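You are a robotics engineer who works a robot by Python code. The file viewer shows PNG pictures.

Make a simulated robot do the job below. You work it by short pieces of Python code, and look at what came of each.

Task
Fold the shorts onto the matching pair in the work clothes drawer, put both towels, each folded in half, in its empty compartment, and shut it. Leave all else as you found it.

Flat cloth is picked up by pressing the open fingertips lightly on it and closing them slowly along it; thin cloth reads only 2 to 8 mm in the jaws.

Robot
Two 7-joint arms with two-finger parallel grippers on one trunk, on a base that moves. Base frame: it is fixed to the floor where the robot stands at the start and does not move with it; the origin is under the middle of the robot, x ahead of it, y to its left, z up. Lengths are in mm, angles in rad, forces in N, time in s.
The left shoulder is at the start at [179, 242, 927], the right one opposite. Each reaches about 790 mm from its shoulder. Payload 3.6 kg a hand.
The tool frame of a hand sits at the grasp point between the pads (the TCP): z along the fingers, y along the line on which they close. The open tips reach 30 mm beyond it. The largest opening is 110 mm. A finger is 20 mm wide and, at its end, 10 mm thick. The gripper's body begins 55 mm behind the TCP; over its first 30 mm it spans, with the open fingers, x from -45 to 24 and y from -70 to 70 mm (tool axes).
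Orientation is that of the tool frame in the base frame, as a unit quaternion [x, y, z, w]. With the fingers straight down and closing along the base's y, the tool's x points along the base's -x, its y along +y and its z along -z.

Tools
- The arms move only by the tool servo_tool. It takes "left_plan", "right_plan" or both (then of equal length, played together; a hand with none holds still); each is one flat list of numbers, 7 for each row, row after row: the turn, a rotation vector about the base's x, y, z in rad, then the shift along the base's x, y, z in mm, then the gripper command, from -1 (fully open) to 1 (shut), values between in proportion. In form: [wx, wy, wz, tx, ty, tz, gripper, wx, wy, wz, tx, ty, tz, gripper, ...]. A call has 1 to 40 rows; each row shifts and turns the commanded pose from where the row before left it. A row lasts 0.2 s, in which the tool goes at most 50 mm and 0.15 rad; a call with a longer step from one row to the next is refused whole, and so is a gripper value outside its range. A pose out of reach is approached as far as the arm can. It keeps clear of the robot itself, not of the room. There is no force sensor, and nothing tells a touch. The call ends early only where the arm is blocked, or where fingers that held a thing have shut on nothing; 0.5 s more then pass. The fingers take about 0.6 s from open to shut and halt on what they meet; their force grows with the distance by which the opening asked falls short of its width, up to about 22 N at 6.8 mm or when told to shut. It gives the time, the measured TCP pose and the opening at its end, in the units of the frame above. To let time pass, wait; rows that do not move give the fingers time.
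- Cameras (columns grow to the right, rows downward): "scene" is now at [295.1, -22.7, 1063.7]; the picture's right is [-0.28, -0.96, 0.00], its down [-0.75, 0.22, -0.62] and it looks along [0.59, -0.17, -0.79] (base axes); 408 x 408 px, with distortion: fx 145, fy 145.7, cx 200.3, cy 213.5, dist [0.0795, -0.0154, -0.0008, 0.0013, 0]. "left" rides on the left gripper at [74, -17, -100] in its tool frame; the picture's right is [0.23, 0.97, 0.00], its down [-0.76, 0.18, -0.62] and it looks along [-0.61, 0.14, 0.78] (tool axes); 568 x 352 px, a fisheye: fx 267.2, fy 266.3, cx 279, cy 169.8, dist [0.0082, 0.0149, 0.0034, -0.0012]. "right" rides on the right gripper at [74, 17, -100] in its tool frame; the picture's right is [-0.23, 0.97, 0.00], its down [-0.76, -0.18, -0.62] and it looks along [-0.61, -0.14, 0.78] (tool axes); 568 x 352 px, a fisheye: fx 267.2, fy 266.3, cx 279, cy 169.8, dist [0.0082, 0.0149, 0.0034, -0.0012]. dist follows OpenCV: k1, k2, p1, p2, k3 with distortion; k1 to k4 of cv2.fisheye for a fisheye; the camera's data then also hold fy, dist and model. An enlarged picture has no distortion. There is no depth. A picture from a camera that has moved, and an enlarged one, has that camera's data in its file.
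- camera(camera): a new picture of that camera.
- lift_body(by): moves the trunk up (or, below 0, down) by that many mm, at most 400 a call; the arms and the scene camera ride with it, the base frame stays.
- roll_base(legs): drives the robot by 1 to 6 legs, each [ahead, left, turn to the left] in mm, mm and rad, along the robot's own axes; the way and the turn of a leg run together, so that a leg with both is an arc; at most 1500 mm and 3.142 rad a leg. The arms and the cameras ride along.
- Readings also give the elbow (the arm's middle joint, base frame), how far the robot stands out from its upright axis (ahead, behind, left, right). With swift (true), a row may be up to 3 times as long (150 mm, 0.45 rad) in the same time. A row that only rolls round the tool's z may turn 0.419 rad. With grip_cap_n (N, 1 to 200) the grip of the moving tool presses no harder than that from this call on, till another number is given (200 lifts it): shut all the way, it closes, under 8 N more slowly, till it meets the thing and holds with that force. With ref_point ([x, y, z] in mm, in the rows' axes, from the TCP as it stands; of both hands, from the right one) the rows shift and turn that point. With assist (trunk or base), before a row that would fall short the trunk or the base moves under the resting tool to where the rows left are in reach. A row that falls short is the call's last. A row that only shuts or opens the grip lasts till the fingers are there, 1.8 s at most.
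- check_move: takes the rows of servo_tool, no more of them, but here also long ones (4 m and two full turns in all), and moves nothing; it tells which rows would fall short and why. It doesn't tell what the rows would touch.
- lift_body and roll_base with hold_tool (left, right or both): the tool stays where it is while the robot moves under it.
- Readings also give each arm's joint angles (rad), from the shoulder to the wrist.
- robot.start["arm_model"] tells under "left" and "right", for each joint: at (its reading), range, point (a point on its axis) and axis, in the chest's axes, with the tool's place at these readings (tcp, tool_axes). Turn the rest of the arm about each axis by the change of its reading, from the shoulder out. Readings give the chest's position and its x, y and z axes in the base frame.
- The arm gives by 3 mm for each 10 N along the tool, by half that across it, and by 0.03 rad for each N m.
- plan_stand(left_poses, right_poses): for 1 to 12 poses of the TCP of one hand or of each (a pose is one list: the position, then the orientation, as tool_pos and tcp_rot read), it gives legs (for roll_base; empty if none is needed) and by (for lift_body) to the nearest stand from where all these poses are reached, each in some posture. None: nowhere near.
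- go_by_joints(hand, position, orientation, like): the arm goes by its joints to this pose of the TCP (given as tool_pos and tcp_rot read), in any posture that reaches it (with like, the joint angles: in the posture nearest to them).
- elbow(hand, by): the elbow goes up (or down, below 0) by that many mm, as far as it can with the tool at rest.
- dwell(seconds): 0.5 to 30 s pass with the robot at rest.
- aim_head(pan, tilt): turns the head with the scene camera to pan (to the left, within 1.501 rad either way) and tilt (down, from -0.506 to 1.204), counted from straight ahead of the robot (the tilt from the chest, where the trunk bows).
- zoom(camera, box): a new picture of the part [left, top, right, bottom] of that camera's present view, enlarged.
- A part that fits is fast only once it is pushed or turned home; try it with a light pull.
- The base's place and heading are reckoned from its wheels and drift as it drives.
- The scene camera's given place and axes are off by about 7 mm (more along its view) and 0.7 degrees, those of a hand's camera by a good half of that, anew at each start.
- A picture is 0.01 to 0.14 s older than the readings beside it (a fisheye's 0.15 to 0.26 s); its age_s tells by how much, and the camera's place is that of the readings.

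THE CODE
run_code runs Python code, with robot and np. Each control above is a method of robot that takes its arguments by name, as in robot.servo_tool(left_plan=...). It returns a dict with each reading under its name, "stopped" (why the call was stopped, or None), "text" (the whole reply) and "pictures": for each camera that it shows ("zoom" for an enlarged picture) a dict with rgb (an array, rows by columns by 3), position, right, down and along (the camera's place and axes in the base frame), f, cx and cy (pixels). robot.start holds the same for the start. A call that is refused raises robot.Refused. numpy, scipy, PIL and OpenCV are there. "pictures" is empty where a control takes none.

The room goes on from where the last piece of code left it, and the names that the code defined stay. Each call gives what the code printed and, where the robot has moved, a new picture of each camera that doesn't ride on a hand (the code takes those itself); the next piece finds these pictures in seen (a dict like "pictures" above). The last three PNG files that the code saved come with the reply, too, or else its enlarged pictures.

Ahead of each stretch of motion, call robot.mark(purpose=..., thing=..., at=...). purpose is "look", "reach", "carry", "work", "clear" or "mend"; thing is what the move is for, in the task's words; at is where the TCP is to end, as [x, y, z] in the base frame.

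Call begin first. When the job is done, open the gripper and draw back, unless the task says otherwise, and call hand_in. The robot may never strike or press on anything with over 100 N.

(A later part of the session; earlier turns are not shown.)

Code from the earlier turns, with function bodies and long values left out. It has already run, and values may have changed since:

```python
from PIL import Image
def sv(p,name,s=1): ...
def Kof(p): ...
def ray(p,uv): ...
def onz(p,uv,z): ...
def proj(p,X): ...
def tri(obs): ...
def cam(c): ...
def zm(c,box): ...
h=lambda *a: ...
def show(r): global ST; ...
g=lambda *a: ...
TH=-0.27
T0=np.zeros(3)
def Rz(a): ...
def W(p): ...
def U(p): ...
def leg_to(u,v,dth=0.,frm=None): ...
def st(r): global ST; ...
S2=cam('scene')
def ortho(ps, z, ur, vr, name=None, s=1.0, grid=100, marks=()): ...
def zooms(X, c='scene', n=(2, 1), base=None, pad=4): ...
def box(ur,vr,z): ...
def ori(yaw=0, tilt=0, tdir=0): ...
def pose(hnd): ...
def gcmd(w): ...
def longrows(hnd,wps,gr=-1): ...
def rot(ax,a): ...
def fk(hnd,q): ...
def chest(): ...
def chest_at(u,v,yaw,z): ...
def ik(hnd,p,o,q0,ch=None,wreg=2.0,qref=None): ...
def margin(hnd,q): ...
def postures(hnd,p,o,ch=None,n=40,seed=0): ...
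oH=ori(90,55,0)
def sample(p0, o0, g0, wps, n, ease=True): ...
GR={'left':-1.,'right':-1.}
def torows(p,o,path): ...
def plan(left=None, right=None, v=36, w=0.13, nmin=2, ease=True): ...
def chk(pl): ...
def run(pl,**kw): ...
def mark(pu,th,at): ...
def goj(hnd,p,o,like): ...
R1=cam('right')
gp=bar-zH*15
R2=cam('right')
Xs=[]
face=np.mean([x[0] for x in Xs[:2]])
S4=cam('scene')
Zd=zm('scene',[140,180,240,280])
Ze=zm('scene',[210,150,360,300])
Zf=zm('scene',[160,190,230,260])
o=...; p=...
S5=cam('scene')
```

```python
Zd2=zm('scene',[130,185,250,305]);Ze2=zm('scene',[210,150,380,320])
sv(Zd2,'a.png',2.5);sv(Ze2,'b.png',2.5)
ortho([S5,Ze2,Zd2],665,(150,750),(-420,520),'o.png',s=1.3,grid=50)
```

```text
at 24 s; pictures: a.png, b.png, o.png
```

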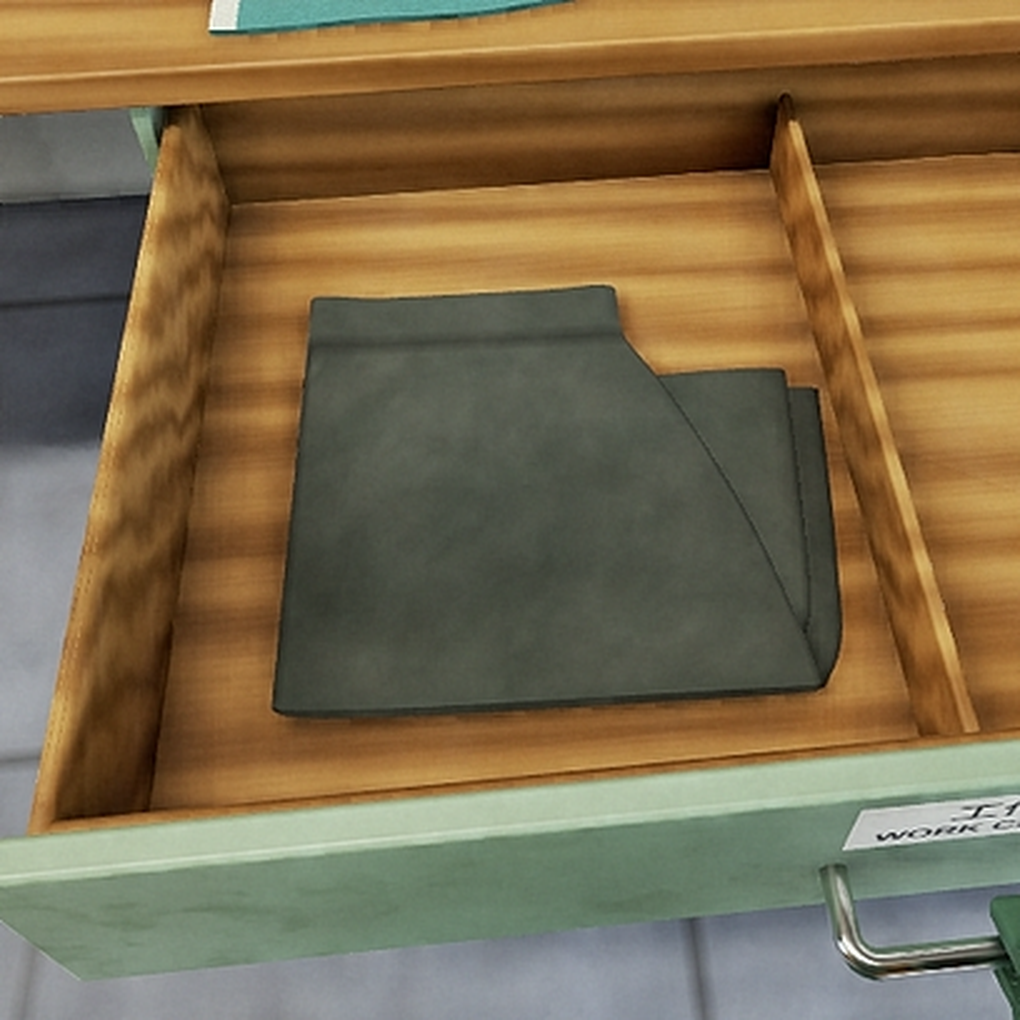

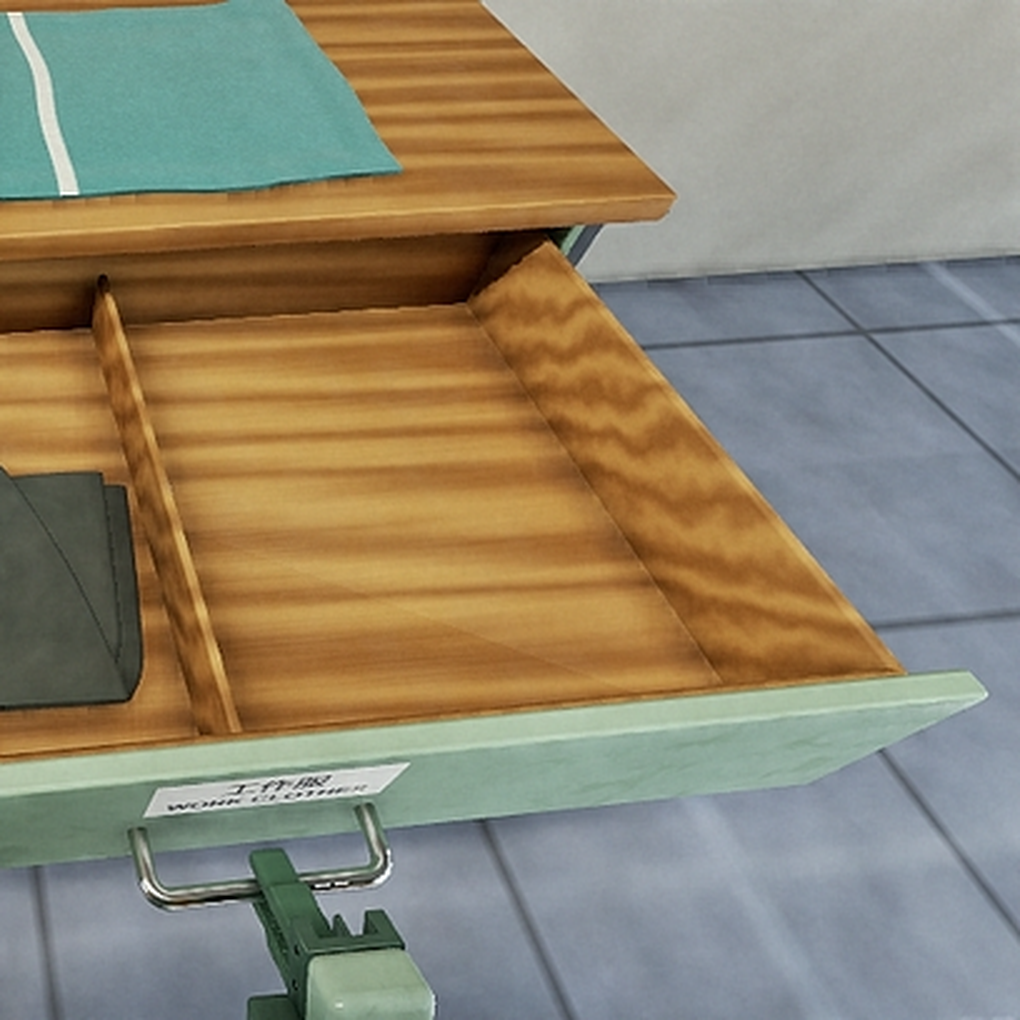

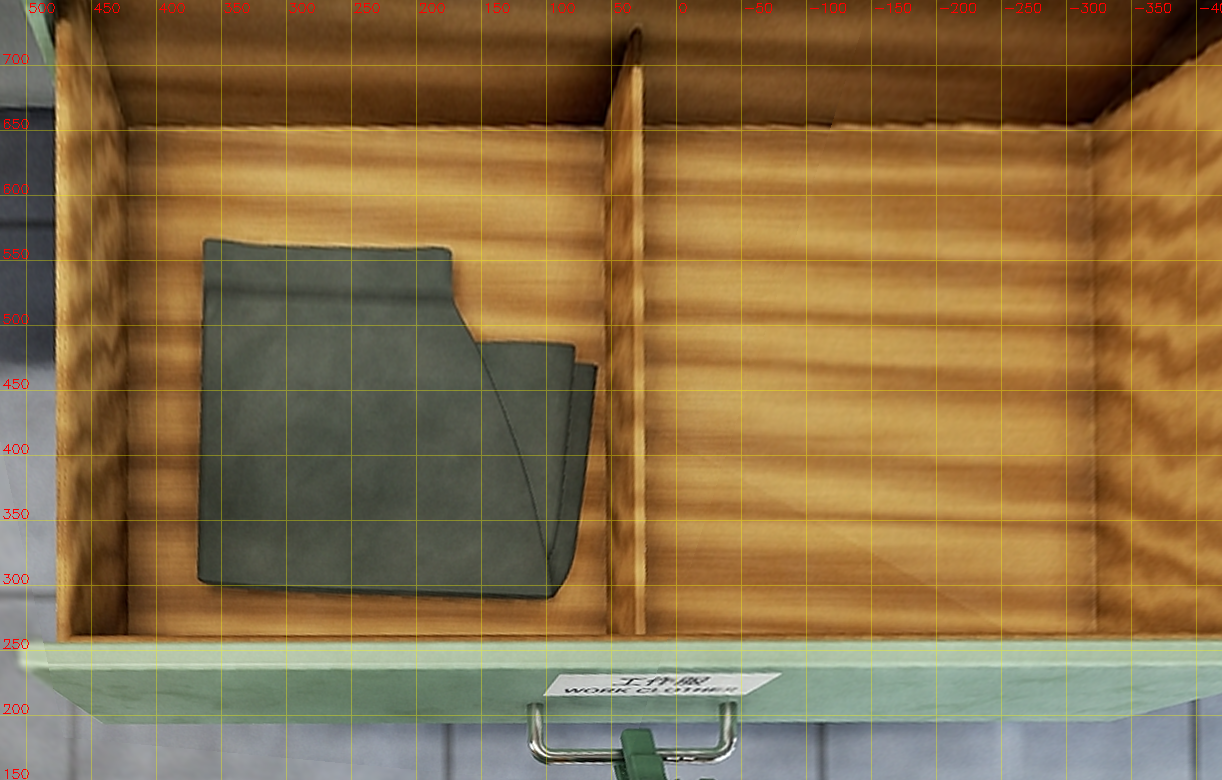

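```python
print('legs',U(onz(S2,[g(180,675),g(93,697),g(650,628)],0)))
print('base front',U(onz(S5,[g(500,862),g(382,945),g(618,912)],250))-[-129.5,238.6,0])
def probe(hnd,pre,start,d,o,n=30,step=10):
    wps=list(pre)+[(np.array(start,float),o)]+[(np.array(start)+np.array(d)*step*(i+1),o) for i in range(n)]
    t=robot.check_move(**{hnd+'_plan':longrows(hnd,wps,1)})['text'];return t
B=np.array([-129.5,238.6,0])
for z in(900,800,700):
    print(z,'front',probe('left',[],B+[350,0,z],[-1,0,0],ori(180-90)))
    print(z,'side',probe('left',[(B+[250,400,z],ori())],B+[0,400,z],[0,-1,0],ori()))
```

```text
legs [[ 644.563 1265.114    0.   ]
 [ 603.05  1495.253    0.   ]
 [ 652.875 -387.576    0.   ]]
base front [[ 194.941   -5.692  250.   ]
 [ 109.795  219.322  250.   ]
 [ 109.535 -224.274  250.   ]]
900 front left hand would fall short: row 9, 10, 11, 12, 13, 14, 15, 16, 17, 18, 19, 20, 21, 22, 23, 24, 25, 26, 27, 28, 29, 30, 31 (row 9: joint 2, 7 at its end (1 is at the shoulder); short by 9.0 mm and 0.0 rad; no clear posture reaches the last pose from here; it does with the base 200.0 mm ahead and 0.0 to the left and the trunk moved by -150.0; with assist the robot looks for a place from which the rows are in reach)
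900 side left hand would fall short: row 1, 2, 3, 4, 5, 6, 7, 8, 9, 10, 11, 12, 13, 14, 15, 16, 17, 18, 19, 20, 21, 22, 23, 24, 25, 26, 27, 28, 29, 30, 31, 32 (row 1: joint 4 at its end (1 is at the shoulder); short by 46.0 mm and 0.0 rad; no clear posture reaches the last pose from here; it does with the base 100.0 mm ahead and 0.0 to the left and the trunk moved by -150.0; with assist the robot looks for a place from which the rows are in reach)
800 front left hand would fall short: row 1, 2, 3, 4, 5, 6, 7, 8, 9, 10, 11, 12, 13, 14, 15, 16, 17, 18, 19, 20, 21, 22, 23, 24, 25, 26, 27, 28, 29, 30, 31 (row 1: joint 3, 7 at its end (1 is at the shoulder); short by 91.0 mm and 0.419 rad; no clear posture reaches the last pose from here; it does with the base -141.0 mm ahead and -141.0 to the left and the trunk moved by 150.0; with assist the robot looks for a place from which the rows are in reach)
800 side left hand would fall short: row 2, 3, 4, 5, 6, 7, 8, 9, 10, 11, 12, 13, 14, 15, 16, 17, 18, 19, 20, 21, 22, 23, 24, 25, 26, 27, 28, 29, 30, 31, 32 (row 2: joint 4 at its end (1 is at the shoulder); short by 201.0 mm and 0.0 rad; no clear posture reaches the last pose from here; it does with the base -71.0 mm ahead and -71.0 to the left and the trunk moved by 150.0; with assist the robot looks for a place from which the rows are in reach)
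700 front left hand would fall short: row 1, 2, 3, 4, 5, 6, 7, 8, 9, 10, 11, 12, 13, 14, 15, 16, 17, 18, 19, 20, 21, 22, 23, 24, 25, 26, 27, 28, 29, 30, 31 (row 1: joint 7 at its end (1 is at the shoulder); short by 155.0 mm and 0.611 rad; no clear posture reaches the last pose from here; it does with the base -141.0 mm ahead and -141.0 to the left; with assist the robot looks for a place from which the rows are in reach)
700 side left hand would fall short: row 23, 24, 25, 26, 27, 28, 29, 30, 31, 32 (row 23: the arm would meet the robot's body; short by 10.0 mm and 0.0 rad; no clear posture reaches the last pose from here; it does with the base 0.0 mm ahead and -100.0 to the left; with assist the robot looks for a place from which the rows are in reach)
at 24 s; pictures: scene
```

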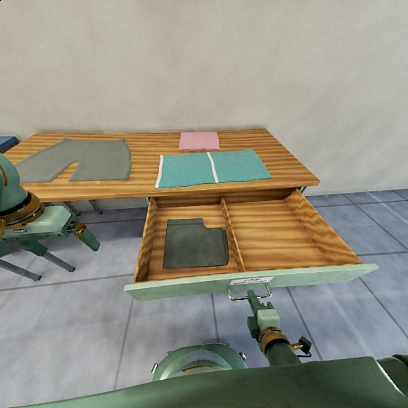

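```python
import re
def pr(hnd,pre,start,d,o,n=30,step=10):
    t=probe(hnd,pre,start,d,o,n,step);m=re.search(r'\(row (\d+): ([^;]*);',t)
    if not m: return t
    k=int(m.group(1))-len(pre)-1;return (np.array(start)+np.array(d)*step*k-B).round(),m.group(2)
for z in(950,850,780,700):
    for o,nm in[(ori(0,60,180),'tips back'),(ori(0,80,-135),'tips back-right'),(ori(0,0,0),'down')]:
        print(z,nm,pr('left',[(B+[330,200,z],ori())],B+[300,0,z],[-1,0,0],o))
for z in(760,700,620):
    print(z,'down right',pr('right',[(B+[260,-190,760],oH),(B+[330,-190,760],ori(45,20,0))],B+[300,0,z],[-1,0,0],ori(90)))
sv(zm('right',[440,0,568,300]),'a.png',1.5)
```

```text
950 tips back (array([300.,   0., 950.]), 'joint 5 at its end (1 is at the shoulder)')
950 tips back-right (array([230.,   0., 950.]), "the arm would meet the robot's body")
950 down (array([300.,   0., 950.]), "the arm would meet the robot's body")
850 tips back (array([170.,   0., 850.]), "the arm would meet the robot's body")
850 tips back-right (array([170.,   0., 850.]), "the arm would meet the robot's body")
850 down (array([300.,   0., 850.]), "the arm would meet the robot's body")
780 tips back (array([140.,   0., 780.]), "the arm would meet the robot's body")
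780 tips back-right (array([100.,   0., 780.]), "the arm would meet the robot's body")
780 down (array([270.,   0., 780.]), "the arm would meet the robot's body")
700 tips back (array([110.,   0., 700.]), "the arm would meet the robot's body")
700 tips back-right (array([150.,   0., 700.]), "the arm would meet the robot's body")
700 down (array([230.,   0., 700.]), "the arm would meet the robot's body")
760 down right (array([240.,   0., 760.]), "the arm would meet the robot's body")
700 down right (array([210.,   0., 700.]), "the arm would meet the robot's body")
620 down right (array([160.,   0., 620.]), "the arm would meet the robot's body")
at 24 s; pictures: scene, a.png
```

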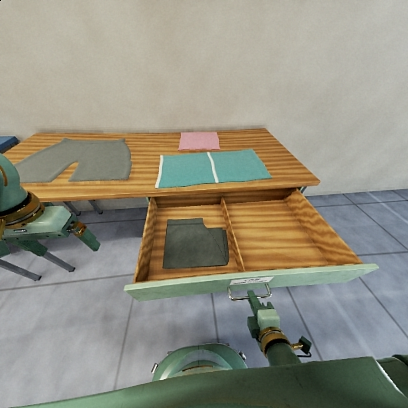

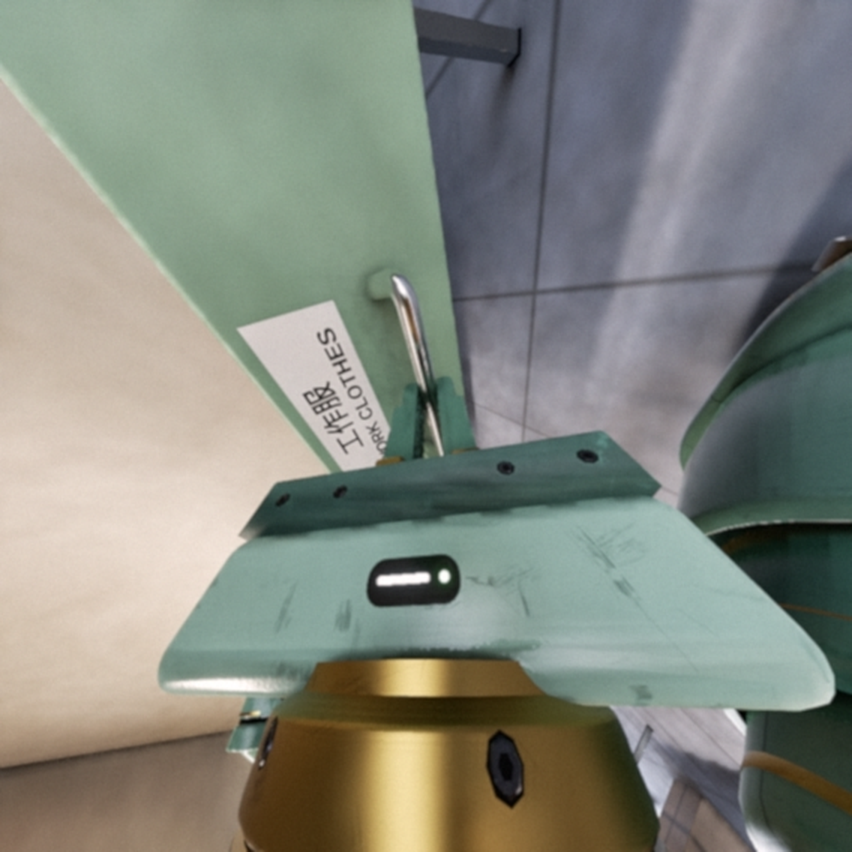

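```python
def stand():
    x,y,hd=ST['robot x, y, heading'];b=U([x,y,0]);return (b[0],b[1],np.degrees(hd-TH))
def rel(p,o,S):
    c=stand();d=Rz(np.radians(c[2]-S[2]))
    return d.apply(np.array(p,float)-[S[0],S[1],0])+[c[0],c[1],0],d*o
def vcheck(seq,gr=1):
    # seq: list of (stand,(pL,oL) or None,(pR,oR) or None)
    Ls=[];Rs=[]
    for S,a,b in seq:
        Ls.append(rel(*a,S) if a else (Ls[-1] if Ls else pose('left')));Rs.append(rel(*b,S) if b else (Rs[-1] if Rs else pose('right')))
    return robot.check_move(left_plan=longrows('left',Ls,gr),right_plan=longrows('right',Rs,gr))['text']
ZT=824
def tip(u,v,z,o): return (np.array([u,v,z],float)-30*o.apply([0,0,1]),o)
S00=stand()
home=[(S00,None,([120,-40,800],oH)),(S00,([250,500,950],ori(-45)),([250,-40,950],ori(20,30,0)))]
for Sb in[(450,590,0),(440,605,8),(420,590,0)]:
  for ny in(0,-180+1,-135):
    for tl,az in[(50,30),(55,40)]:
        oN=ori(ny);oF=ori(0,tl,az)
        seq=home+[(Sb,([785,975,1050],ori(ny/2)),([1000,600,1000],oF)),(Sb,tip(785,975,1070,oN),tip(1150,776,970,oF)),(Sb,tip(755,760,1070,oN),tip(1155,740,940,oF)),(Sb,tip(745,640,980,oN),tip(1160,700,890,oF)),(Sb,tip(745,590,835,oN),tip(1160,690,840,oF))]
        print(Sb,ny,tl,az,vcheck(seq)[:330])
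```

```text
(450, 590, 0) 0 50 30 left hand would fall short: row 4, 5, 7 (row 4: joint 5 at its end (1 is at the shoulder); short by 34.0 mm and 0.0 rad; the last pose is in reach with the trunk moved by 50.0 mm; with assist the robot looks for a place from which the rows are in reach)
right hand would fall short: row 1, 2, 3, 4, 5 (row 1: joint 4 at its end (1
(450, 590, 0) 0 55 40 left hand would fall short: row 4, 5, 7 (row 4: joint 5 at its end (1 is at the shoulder); short by 34.0 mm and 0.0 rad; the last pose is in reach with the trunk moved by 50.0 mm; with assist the robot looks for a place from which the rows are in reach)
right hand would fall short: row 1, 2, 3, 4, 5, 6 (row 1: joint 4 at its end
(450, 590, 0) -179 50 30 left hand would fall short: row 4, 5 (row 4: joint 1, 5 at its end (1 is at the shoulder); short by 28.0 mm and 0.855 rad; another posture of the arm reaches the last pose; with assist the robot looks for a place from which the rows are in reach)
right hand would fall short: row 1, 2, 3, 4, 5 (row 1: joint 4 at its end (1 is at 
(450, 590, 0) -179 55 40 left hand would fall short: row 4, 5 (row 4: joint 1, 5 at its end (1 is at the shoulder); short by 28.0 mm and 0.855 rad; another posture of the arm reaches the last pose; with assist the robot looks for a place from which the rows are in reach)
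right hand would fall short: row 1, 2, 3, 4, 5 (row 1: joint 4 at its end (1 is at 
(450, 590, 0) -135 50 30 left hand would fall short: row 4, 5 (row 4: joint 1, 5 at its end (1 is at the shoulder); short by 28.0 mm and 0.646 rad; another posture of the arm reaches the last pose; with assist the robot looks for a place from which the rows are in reach)
right hand would fall short: row 1, 2, 3, 4, 5 (row 1: joint 4 at its end (1 is at 
(450, 590, 0) -135 55 40 left hand would fall short: row 4, 5 (row 4: joint 1, 5 at its end (1 is at the shoulder); short by 28.0 mm and 0.646 rad; another posture of the arm reaches the last pose; with assist the robot looks for a place from which the rows are in reach)
right hand would fall short: row 1, 2, 3, 4, 5 (row 1: joint 4 at its end (1 is at 
(440, 605, 8) 0 50 30 left hand would fall short: row 7 (row 7: the arm would meet the robot's body; short by 134.0 mm and 0.0 rad; the last pose is in reach with the trunk moved by 50.0 mm; with assist the robot looks for a place from which the rows are in reach)
right hand would fall short: row 1, 2, 3, 4, 5, 6 (row 1: joint 4 at its end (1 is at t
(440, 605, 8) 0 55 40 left hand would fall short: row 7 (row 7: the arm would meet the robot's body; short by 134.0 mm and 0.0 rad; the last pose is in reach with the trunk moved by 50.0 mm; with assist the robot looks for a place from which the rows are in reach)
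right hand would fall short: row 1, 2, 3, 4, 5, 6 (row 1: joint 4 at its end (1 is at t
(440, 605, 8) -179 50 30 right hand would fall short: row 1, 2, 3, 4, 5 (row 1: joint 4 at its end (1 is at the shoulder); short by 24.0 mm and 0.0 rad; another posture of the arm reaches the last pose; with assist the robot looks for a place from which the rows are in reach)
(440, 605, 8) -179 55 40 right hand would fall short: row 1, 2, 3, 4, 5 (row 1: joint 4 at its end (1 is at the shoulder); short by 24.0 mm and 0.0 rad; another posture of the arm reaches the last pose; with assist the robot looks for a place from which the rows are in reach)
(440, 605, 8) -135 50 30 right hand would fall short: row 1, 2, 3, 4, 5 (row 1: joint 4 at its end (1 is at the shoulder); short by 24.0 mm and 0.0 rad; another posture of the arm reaches the last pose; with assist the robot looks for a place from which the rows are in reach)
(440, 605, 8) -135 55 40 right hand would fall short: row 1, 2, 3, 4, 5 (row 1: joint 4 at its end (1 is at the shoulder); short by 24.0 mm and 0.0 rad; another posture of the arm reaches the last pose; with assist the robot looks for a place from which the rows are in reach)
(420, 590, 0) 0 50 30 right hand would fall short: row 1, 2, 3, 4, 5 (row 1: joint 4 at its end (1 is at the shoulder); short by 24.0 mm and 0.0 rad; another posture of the arm reaches the last pose; with assist the robot looks for a place from which the rows are in reach)
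(420, 590, 0) 0 55 40 right hand would fall short: row 1, 2, 3, 4, 5 (row 1: joint 4 at its end (1 is at the shoulder); short by 24.0 mm and 0.0 rad; another posture of the arm reaches the last pose; with assist the robot looks for a place from which the rows are in reach)
(420, 590, 0) -179 50 30 right hand would fall short: row 1, 2, 3, 4, 5 (row 1: joint 4 at its end (1 is at the shoulder); short by 24.0 mm and 0.0 rad; another posture of the arm reaches the last pose; with assist the robot looks for a place from which the rows are in reach)
(420, 590, 0) -179 55 40 right hand would fall short: row 1, 2, 3, 4, 5 (row 1: joint 4 at its end (1 is at the shoulder); short by 24.0 mm and 0.0 rad; another posture of the arm reaches the last pose; with assist the robot looks for a place from which the rows are in reach)
(420, 590, 0) -135 50 30 right hand would fall short: row 1, 2, 3, 4, 5 (row 1: joint 4 at its end (1 is at the shoulder); short by 24.0 mm and 0.0 rad; another posture of the arm reaches the last pose; with assist the robot looks for a place from which the rows are in reach)
(420, 590, 0) -135 55 40 right hand would fall short: row 1, 2, 3, 4, 5 (row 1: joint 4 at its end (1 is at the shoulder); short by 24.0 mm and 0.0 rad; another posture of the arm reaches the last pose; with assist the robot looks for a place from which the rows are in reach)
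at 24 s; pictures: scene
```

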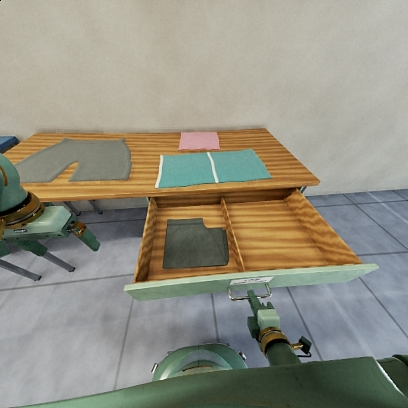

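```python
CMD={'right':(np.array([140.7,48,707.6]),oH),'left':pose('left')}
def resync(*hs):
    for k in hs or('left','right'): CMD[k]=pose(k)
def plan(left=None,right=None,v=36,w=.125,nmin=2,ease=True):
    H={k:[list(x)+[None]*(4-len(x)) for x in a] for k,a in(('left',left),('right',right)) if a}
    st0={k:CMD[k] for k in H}
    for k,a in H.items():
        p,o=st0[k]
        for x in a:
            x[0]=p if x[0] is None else np.array(x[0],float); x[1]=o if x[1] is None else x[1]
            if x[3] is None: x[3]=max(np.linalg.norm(x[0]-p)/v,(x[1]*o.inv()).magnitude()/w,.3)
            p,o=x[0],x[1]
    if len(H)==2 and len(H['left'])==len(H['right']):
        for a,b in zip(H['left'],H['right']): a[3]=b[3]=max(a[3],b[3])
    for n in range(nmin,200):
        paths={k:sample(*st0[k],GR[k],a,n,ease) for k,a in H.items()};rows={k:torows(*st0[k],paths[k]) for k in H}
        if all(np.linalg.norm(r_[:,3:6],axis=1).max()<=min(v*1.25,49.5) and np.linalg.norm(r_[:,:3],axis=1).max()<=min(w*1.18,.148) for r_ in rows.values()): break
    return rows,paths
def run(pl,**kw):
    rows=pl[0];n=len(next(iter(rows.values())))
    for i in range(0,n,40):
        r=robot.servo_tool(**{k+'_plan':r_[i:i+40].ravel().tolist() for k,r_ in rows.items()},**kw)
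        for k,r_ in rows.items(): GR[k]=float(r_[i:i+40][-1,6])
        if r.get('stopped'): break
    st(r)
    for k in rows:
        CMD[k]=pl[1][k][-1][:2];m=pose(k)[0]-CMD[k][0];print('  miss',k,m,'rot',round((pose(k)[1]*CMD[k][1].inv()).magnitude(),3),'rows',n)
        if r.get('stopped') or np.linalg.norm(m)>15: resync(k);print('  RESYNC',k,[l for l in r['text'].split('\n') if not re.match(r'(left_|right_|clock|trunk|robot x|stands|chest|head)',l)])
    return r
def roll(legs,**kw):
    r=st(robot.roll_base(legs=legs,**kw));resync();return r
def legs_via(*Ss):
    out=[];frm=ST['robot x, y, heading']
    for u,v,y in Ss:
        out.append(leg_to(u,v,np.radians(y),frm));frm=list(W([u,v,0])[:2])+[TH+np.radians(y)]
    return out
Sa=(435,930,8);Sb=(435,620,8)
oN=ori(180);oF=ori(0,35,0)
hL=rel(*tip(755,1130,910,oN),Sa);hR=rel(*tip(1120,990,910,oF),Sa);print(hL[0],hR[0])
Lw=[(None,ori(-20),None),([275,530,960],ori(-55),None),([260,480,950],ori(-120),80),(hL[0],hL[1],60)]
Rw=[([108,45,731],oH,45,3),([112,-90,770],ori(75,50,0),45),([190,-130,900],ori(45,45,0),55),(hR[0],hR[1],60)]
pl0=plan(left=Lw,right=[(None,oH,45,2.5)]+Rw)
print(chk(pl0))
print(np.array([np.r_[p+30*o.apply([0,0,1]),g_] for p,o,g_ in pl0[1]['right']]).round(1)[:20])
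home=[(S00,(np.array([275,530,960]),ori(-55)),([108,45,731],oH)),(S00,([260,480,950],ori(-120)),([112,-90,770],ori(75,50,0))),(S00,None,([190,-130,900],ori(45,45,0))),(S00,hL,hR)]
seq=home+[(Sa,tip(745,1130,828,oN),tip(1160,1020,828,oF)),(Sa,tip(750,1090,950,oN),tip(1155,1012,880,oF)),(Sa,tip(760,1020,1050,oN),tip(1150,1005,905,oF)),(Sb,tip(750,620,950,oN),tip(1155,690,880,oF)),(Sb,tip(745,590,835,oN),tip(1160,690,835,oF))]
print(vcheck(seq))
```

```text
[213.792 395.208 940.   ] [540.386 211.099 934.575]
(35, 'right hand would fall short: row 14, 15, 16, 17, 18, 19, 20, 21, 22, 23 (row 14: joint 4 at its end (1 is at the shoulder); short by 30.0 mm and 0.087 rad; another posture of the arm reaches the last pose; with assist the robot looks for a place from which the rows are in reach)')
[[ 165.3   48.   690.4    0.9]
 [ 165.3   48.   690.4    0.7]
 [ 165.3   48.   690.4    0.4]
 [ 164.9   48.   690.5    0.2]
 [ 156.9   47.6  694.5    0.2]
 [ 143.9   46.8  701.9    0.2]
 [ 134.    45.7  710.3    0.2]
 [ 132.5   40.1  717.3    0.2]
 [ 132.5   14.8  723.6    0.2]
 [ 133.   -22.2  730.3    0.2]
 [ 133.7  -59.7  738.2    0.2]
 [ 134.7  -86.4  748.     0.2]
 [ 138.3  -99.   763.9    0.2]
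 [ 149.  -109.8  790.9    0.1]
 [ 164.5 -118.9  822.7    0.1]
 [ 182.7 -125.6  852.4    0.1]
 [ 201.2 -129.4  873.3    0. ]
 [ 218.2 -129.9  880.6   -0. ]
 [ 235.1 -128.   884.6   -0. ]
 [ 252.5 -123.7  888.2   -0. ]]
right hand would fall short: row 3, 4, 5, 6 (row 3: joint 4 at its end (1 is at the shoulder); short by 138.0 mm and 0.471 rad; another posture of the arm reaches the last pose; with assist the robot looks for a place from which the rows are in reach)
at 24 s; pictures: scene
```

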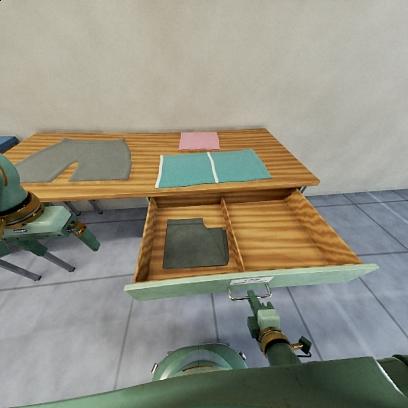

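```python
Rw=[([108,45,731],oH,45,3),([108,-70,765],ori(80,60,0),45),([140,-140,850],ori(60,65,0),50),([330,-100,900],ori(30,55,0),55),(hR[0],hR[1],60)]
Lw=[(None,ori(-15),None),([275,535,960],ori(-35),None),([275,520,960],ori(-65),None),([270,500,955],ori(-95),90),([250,455,950],ori(-135),75),(hL[0],hL[1],60)]
pl0=plan(left=Lw,right=[(None,oH,45,2.5)]+Rw,v=42)
print(chk(pl0))
def tips(p,o,g_): w=(1-g_)*55;return np.array([p+o.apply([x,s*(w/2+10),30]) for x in(-10,10) for s in(-1,1)])
print(np.array([np.r_[tips(*a)[:,0].max(),a[0][1],tips(*a)[:,2].min()] for a in pl0[1]['right']]).round()[:24].T)
home=[(S00,(np.array([275,530,960]),ori(-55)),([108,45,731],oH)),(S00,([260,480,950],ori(-120)),Rw[1][:2]),(S00,None,Rw[2][:2]),(S00,None,Rw[3][:2]),(S00,hL,hR)]
seq=home+[(Sa,tip(745,1130,828,oN),tip(1160,1020,828,oF)),(Sa,tip(750,1090,950,oN),tip(1155,1012,880,oF)),(Sa,tip(760,1020,1050,oN),tip(1150,1005,905,oF)),(Sb,tip(750,620,950,oN),tip(1155,690,880,oF)),(Sb,tip(745,590,835,oN),tip(1160,690,835,oF))]
print(vcheck(seq))
```

```text
(31, 'right hand would fall short: row 16, 17, 18, 19, 20, 21, 22, 23, 24, 25, 26, 27, 28, 29, 30, 31 (row 16: joint 4 at its end (1 is at the shoulder); short by 19.0 mm and 0.087 rad; another posture of the arm reaches the last pose; with assist the robot looks for a place from which the rows are in reach)')
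[[ 173.  177.  182.  180.  166.  153.  151.  151.  151.  151.  151.  154.  161.  170.  181.  198.  228.  264.  304.  341.  372.  397.  422.  445.]
 [  48.   48.   48.   48.   47.   46.   40.   17.  -16.  -50.  -74.  -96. -117. -133. -140. -139. -135. -128. -120. -110.  -99.  -85.  -65.  -40.]
 [ 679.  673.  666.  666.  674.  684.  691.  698.  705.  713.  723.  740.  763.  786.  804.  815.  826.  836.  845.  853.  861.  867.  873.  879.]]
right hand would fall short: row 4, 5, 6, 7, 8, 9 (row 4: joint 4 at its end (1 is at the shoulder); short by 191.0 mm and 0.524 rad; another posture of the arm reaches the last pose; with assist the robot looks for a place from which the rows are in reach)
at 24 s; pictures: scene
```

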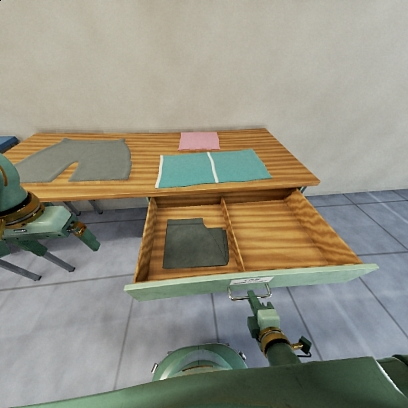

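```python
Rw=[([108,45,731],oH,45,3),([108,-120,765],ori(80,60,0),45),([150,-215,850],ori(60,65,0),50),([350,-150,890],ori(30,55,0),55),(hR[0],hR[1],60)]
pl0=plan(left=Lw,right=[(None,oH,45,2.5)]+Rw,v=42)
print(chk(pl0))
print(np.array([np.r_[tips(*a)[:,0].max(),a[0][1],tips(*a)[:,2].min()] for a in pl0[1]['right']]).round()[:24].T)
pa=pl0[1]
home=[(S00,pa['left'][i][:2],pa['right'][i][:2]) for i in list(range(5,len(pa['left']),3))+[-1]]
seq=home+[(Sa,tip(745,1130,828,oN),tip(1160,1020,828,oF)),(Sa,tip(750,1090,950,oN),tip(1155,1012,880,oF)),(Sa,tip(760,1020,1050,oN),tip(1150,1005,905,oF)),(Sb,tip(750,620,950,oN),tip(1155,690,880,oF)),(Sb,tip(745,590,835,oN),tip(1160,690,835,oF))]
print(len(home),vcheck(seq))
```

```text
(32, 'every row is in reach')
[[ 173.  177.  182.  180.  166.  153.  151.  151.  151.  151.  151.  155.  164.  175.  189.  208.  240.  279.  320.  359.  389.  412.  435.  456.]
 [  48.   48.   48.   48.   47.   46.   39.    7.  -41.  -89. -124. -154. -182. -204. -215. -213. -207. -196. -182. -167. -151. -133. -110.  -84.]
 [ 679.  673.  666.  666.  673.  683.  691.  698.  704.  712.  723.  740.  762.  785.  803.  813.  822.  829.  836.  843.  850.  856.  862.  868.]]
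10 every row is in reach
at 24 s; pictures: scene
```

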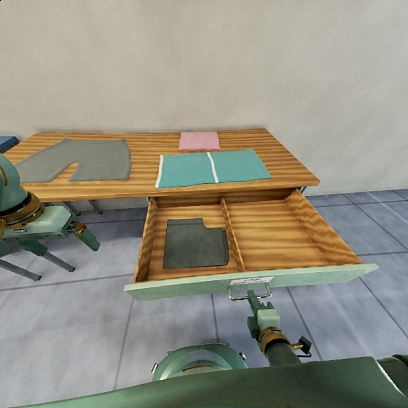

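```python
Rw[2]=([145,-215,865],ori(60,65,0),50);Rw[3]=([350,-150,905],ori(30,55,0),55)
pl0=plan(left=Lw,right=[(None,oH,45,2.5)]+Rw,v=42)
n,t=chk(pl0);print(t);assert t.startswith('every')
mark('clear','work clothes drawer handle',hR[0])
r=run(pl0)
S6=cam('scene');sv(S6,'s.png',2)
assert not r.get('stopped')
mark('reach','shorts',tip(755,1130,910,oN)[0])
r=roll(legs_via((40,800,4),Sa))
r=st(robot.aim_head(pan=-0.2,tilt=1.0))
S7=cam('scene');sv(S7,'s2.png',2.5)
```

```text
every row is in reach
t 31.4 stop None base [-129.533  238.593] 0.009 chest [ -58.619  237.675 1135.9  ]
  left [213.5   396.409 939.9  ] z [-0.004 -0.    -1.   ] y [-0.132 -0.991  0.001] w 58.9 q [ 1.557  0.787 -1.354  2.416  2.264 -2.142 -0.93 ] el [ 193.  681. 1088.]
  right [540.953 211.242 934.6  ] z [ 0.566 -0.077 -0.821] y [ 0.131  0.991 -0.003] w 60.0 q [ 1.22  -0.07  -0.749  1.215  0.829 -1.99   1.489] el [237.  40. 989.]
  miss left [-0.291  1.201 -0.1  ] rot 0.004 rows 32
  miss right [0.568 0.144 0.025] rot 0.004 rows 32
t 40.4 stop None base [434.241 955.233] 0.169 chest [ 503.519  967.351 1135.8  ]
  left [ 746.591 1168.057  940.   ] z [-0.004 -0.001 -1.   ] y [ 0.029 -1.     0.   ] w 58.9 q [ 1.557  0.787 -1.354  2.416  2.264 -2.142 -0.93 ] el [ 681. 1447. 1088.]
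  right [1099.63  1038.531  934.1  ] z [ 0.569  0.017 -0.822] y [-0.032  0.999 -0.001] w 60.0 q [ 1.22  -0.07  -0.749  1.216  0.829 -1.991  1.489] el [827. 819. 989.]
t 41.5 stop None base [434.172 955.11 ] 0.169 chest [ 503.15  967.56 1135.8 ]
  left [ 746.222 1168.266  940.   ] z [-0.004 -0.001 -1.   ] y [ 0.029 -1.     0.   ] w 58.9 q [ 1.557  0.787 -1.354  2.416  2.264 -2.142 -0.93 ] el [ 681. 1447. 1088.]
  right [1099.287 1038.644  934.3  ] z [ 0.57   0.018 -0.821] y [-0.032  0.999 -0.001] w 60.0 q [ 1.218 -0.07  -0.749  1.216  0.829 -1.991  1.489] el [827. 819. 989.]
at 42 s; pictures: scene, s.png, s2.png
```

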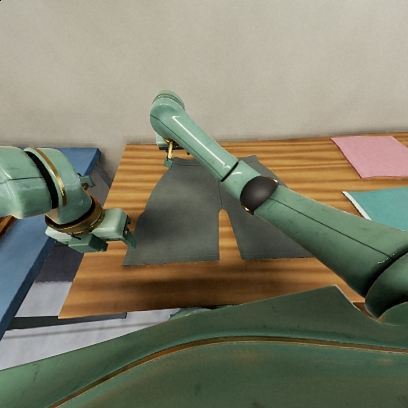

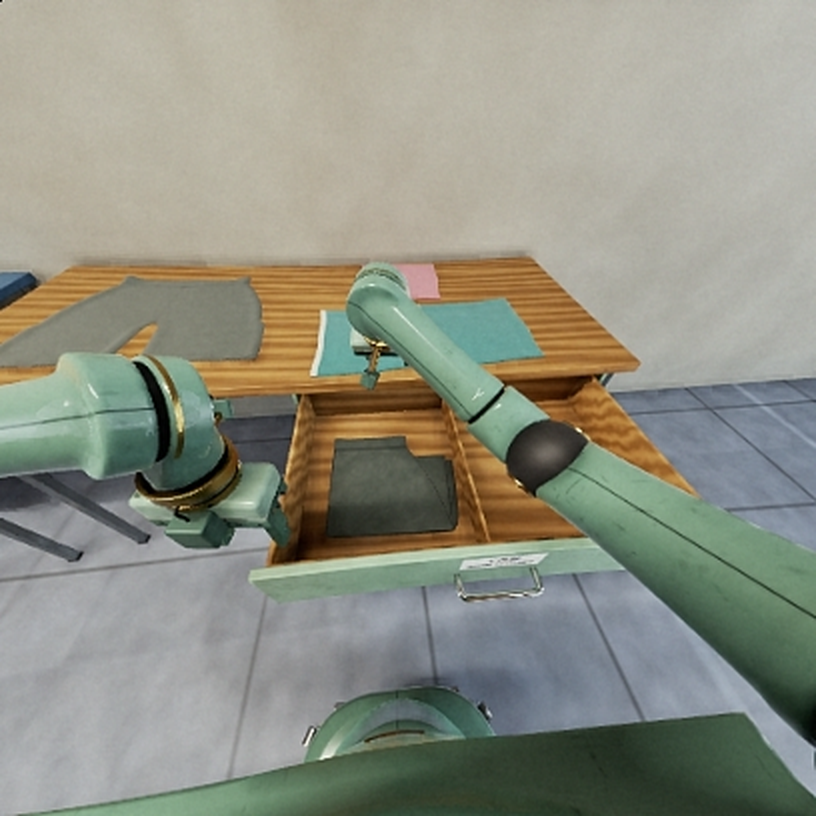

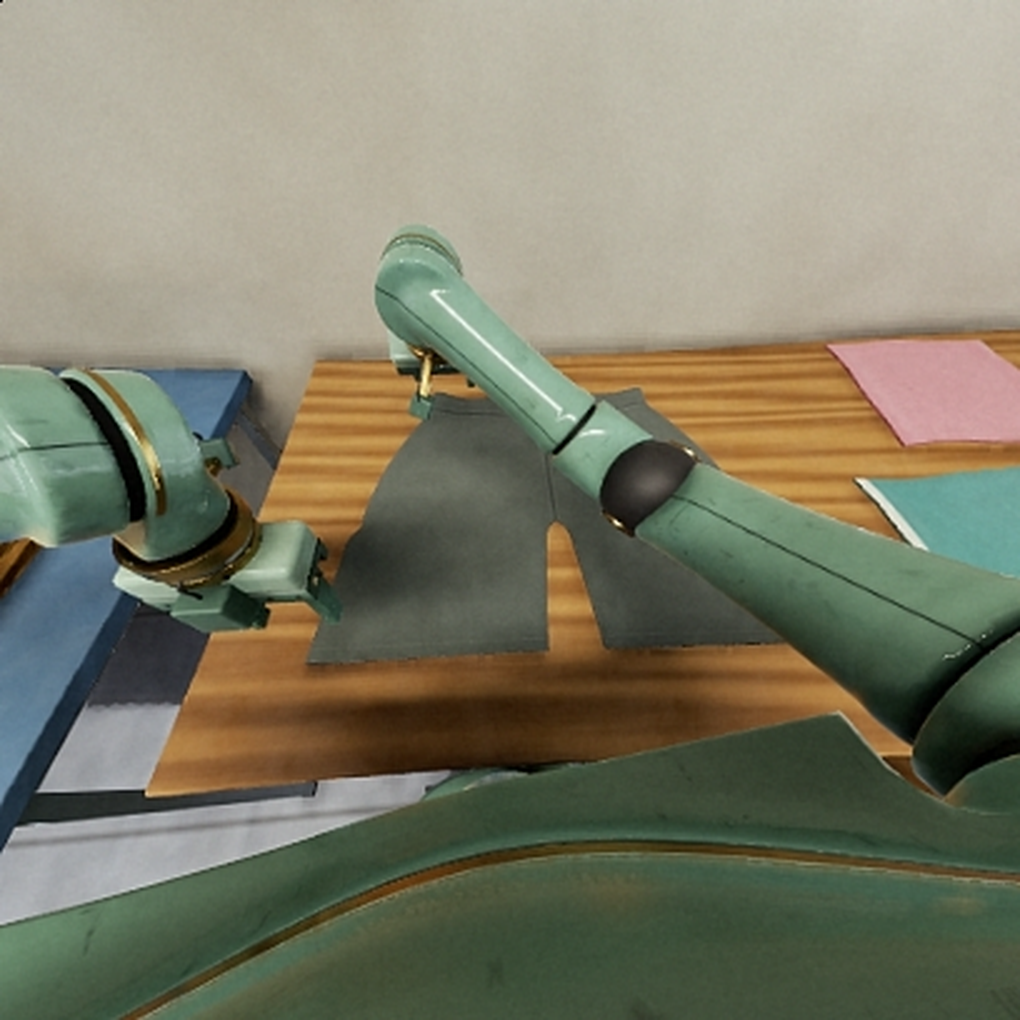

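```python
ZS=zooms(box((600,1310),(400,1300),824),n=(3,2))
ortho(ZS,824,(550,1350),(300,1400),'o.png',s=1.1,grid=50)
L3=cam('left');R3=cam('right')
a=ortho(L3,828,(600,900),(950,1300),'a.png',s=2,grid=50);b=ortho(R3,828,(1000,1330),(850,1200),'b.png',s=2,grid=50)
def cat(names,out,axis=1):
    ims=[np.array(Image.open(n).convert('RGB')) for n in names];m=max(i.shape[1-axis] for i in ims)
    ims=[np.pad(i,[(0,m-i.shape[0]) if axis==1 else (0,0),(0,m-i.shape[1]) if axis==0 else (0,0),(0,0)]) for i in ims]
    Image.fromarray(np.concatenate(ims,axis)).save(out)
cat(['a.png','b.png'],'c.png');sv(L3,'a.png',1.5);sv(R3,'b.png',1.5);cat(['a.png','b.png'],'d.png')
import os
for f in('a.png','b.png'): os.remove(f)
```

```text
at 42 s; pictures: o.png, c.png, d.png
```

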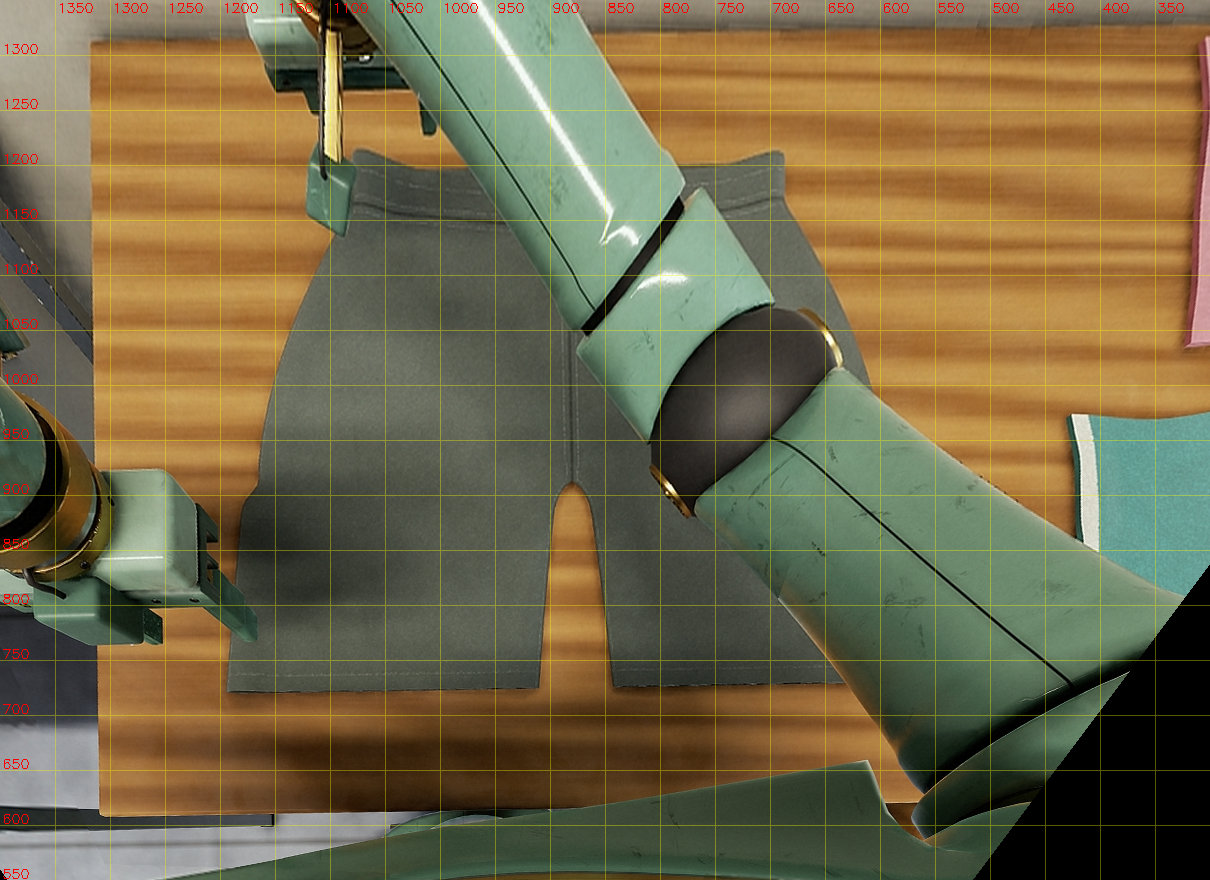

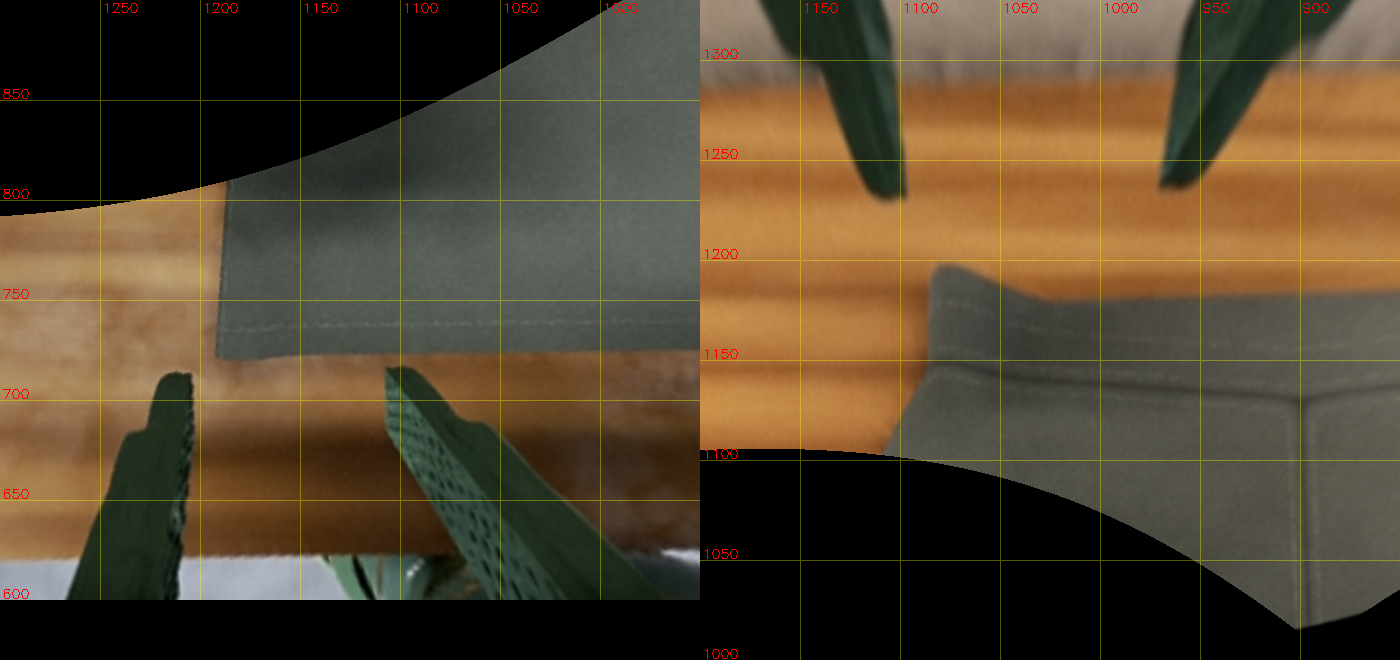

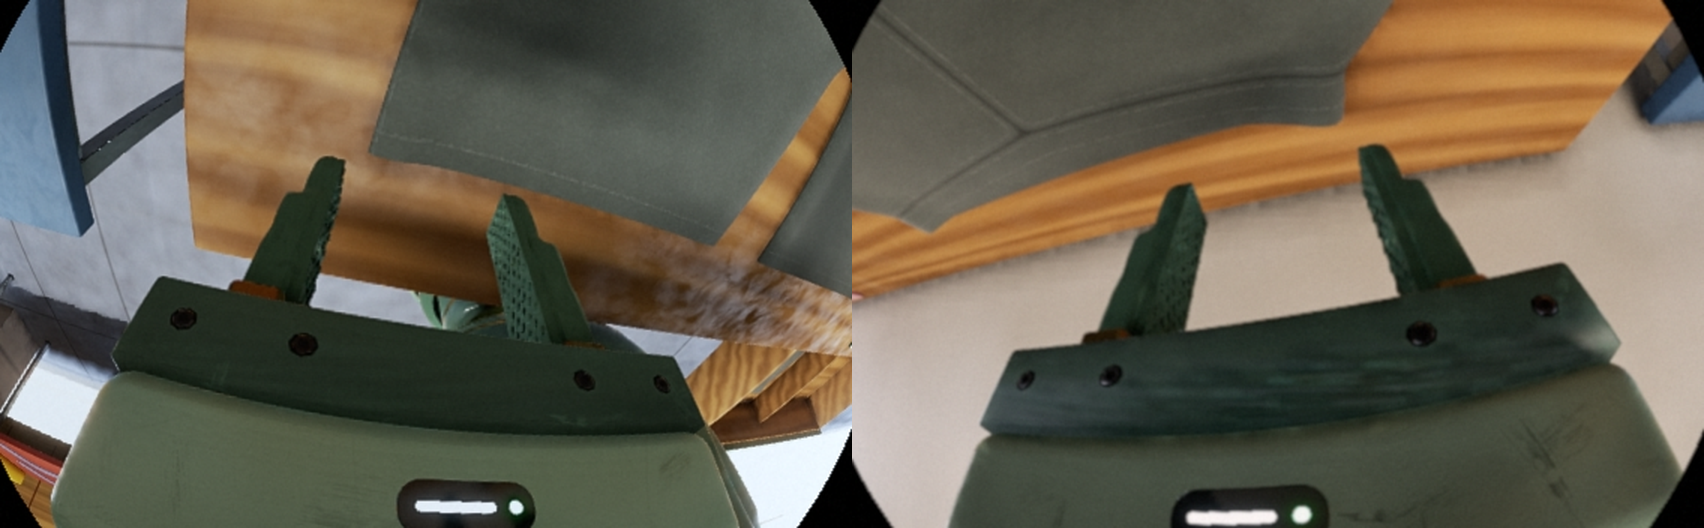

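```python
def refit(meas,ref,dth):
    # a point measured at meas is to read ref; the table's axes lie turned by dth
    global TH,T0
    old={k:(W(v[0]),Rz(TH)*v[1]) for k,v in CMD.items()}
    X=W([meas[0],meas[1],0]);TH+=dth;T0=X-Rz(TH).apply([ref[0],ref[1],0])
    for k,(p,o) in old.items(): CMD[k]=(U(p),Rz(-TH)*o)
nL=W([752,1147,0]);nR=W([1168,1037,0])
refit((910,881),(898,852),.012)
nL=U(nL);nR=U(nR);print(nL,nR,stand())
oN=ori(180);oF=ori(0,33,0)
def low(o): return 10*abs(o.apply([1,0,0])[2])
def touch(u,v,z,o): return tip(u,v,z+low(o),o)
mark('reach','shorts',touch(nL[0],nL[1],824,oN)[0])
pl=plan(left=[touch(nL[0],nL[1],845,oN)+(60,3),touch(nL[0],nL[1],823,oN)+(60,3)],right=[touch(nR[0]-3,nR[1],845,oF)+(60,3),touch(nR[0],nR[1],823,oF)+(60,3)],v=25)
n,t=chk(pl);print(n,t);assert t.startswith('every')
r=run(pl)
def hands(name='d.png',s=1.5):
    global Lc,Rc
    Lc=cam('left');Rc=cam('right')
    im=np.concatenate([Lc['rgb'],Rc['rgb']],1);Image.fromarray(im).resize((int(im.shape[1]*s),int(im.shape[0]*s)),Image.LANCZOS).save(name)
hands()
```

```text
[ 743.203 1119.877    0.   ] [1157.853 1004.893    0.   ] (np.float64(423.0953387289936), np.float64(931.8145092239525), np.float64(8.995437383553925))
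7 every row is in reach
t 43.5 stop None base [423.095 931.815] 0.157 chest [ 491.857  943.237 1135.9  ]
  left [ 743.004 1119.862  854.7  ] z [-0.002 -0.    -1.   ] y [ 0.003 -1.     0.   ] w 58.9 q [ 1.3    0.705 -1.422  2.332  1.916 -2.093 -1.007] el [ 673. 1399. 1020.]
  right [1140.911 1004.881  853.8  ] z [ 0.546  0.004 -0.837] y [-0.004  1.     0.002] w 60.0 q [ 1.307 -0.133 -0.841  0.705  0.691 -1.473  1.255] el [ 818.  814. 1013.]
  miss left [-0.2   -0.015  1.7  ] rot 0.004 rows 7
  miss right [-0.604 -0.011  0.193] rot 0.005 rows 7
at 44 s; pictures: scene, d.png
```

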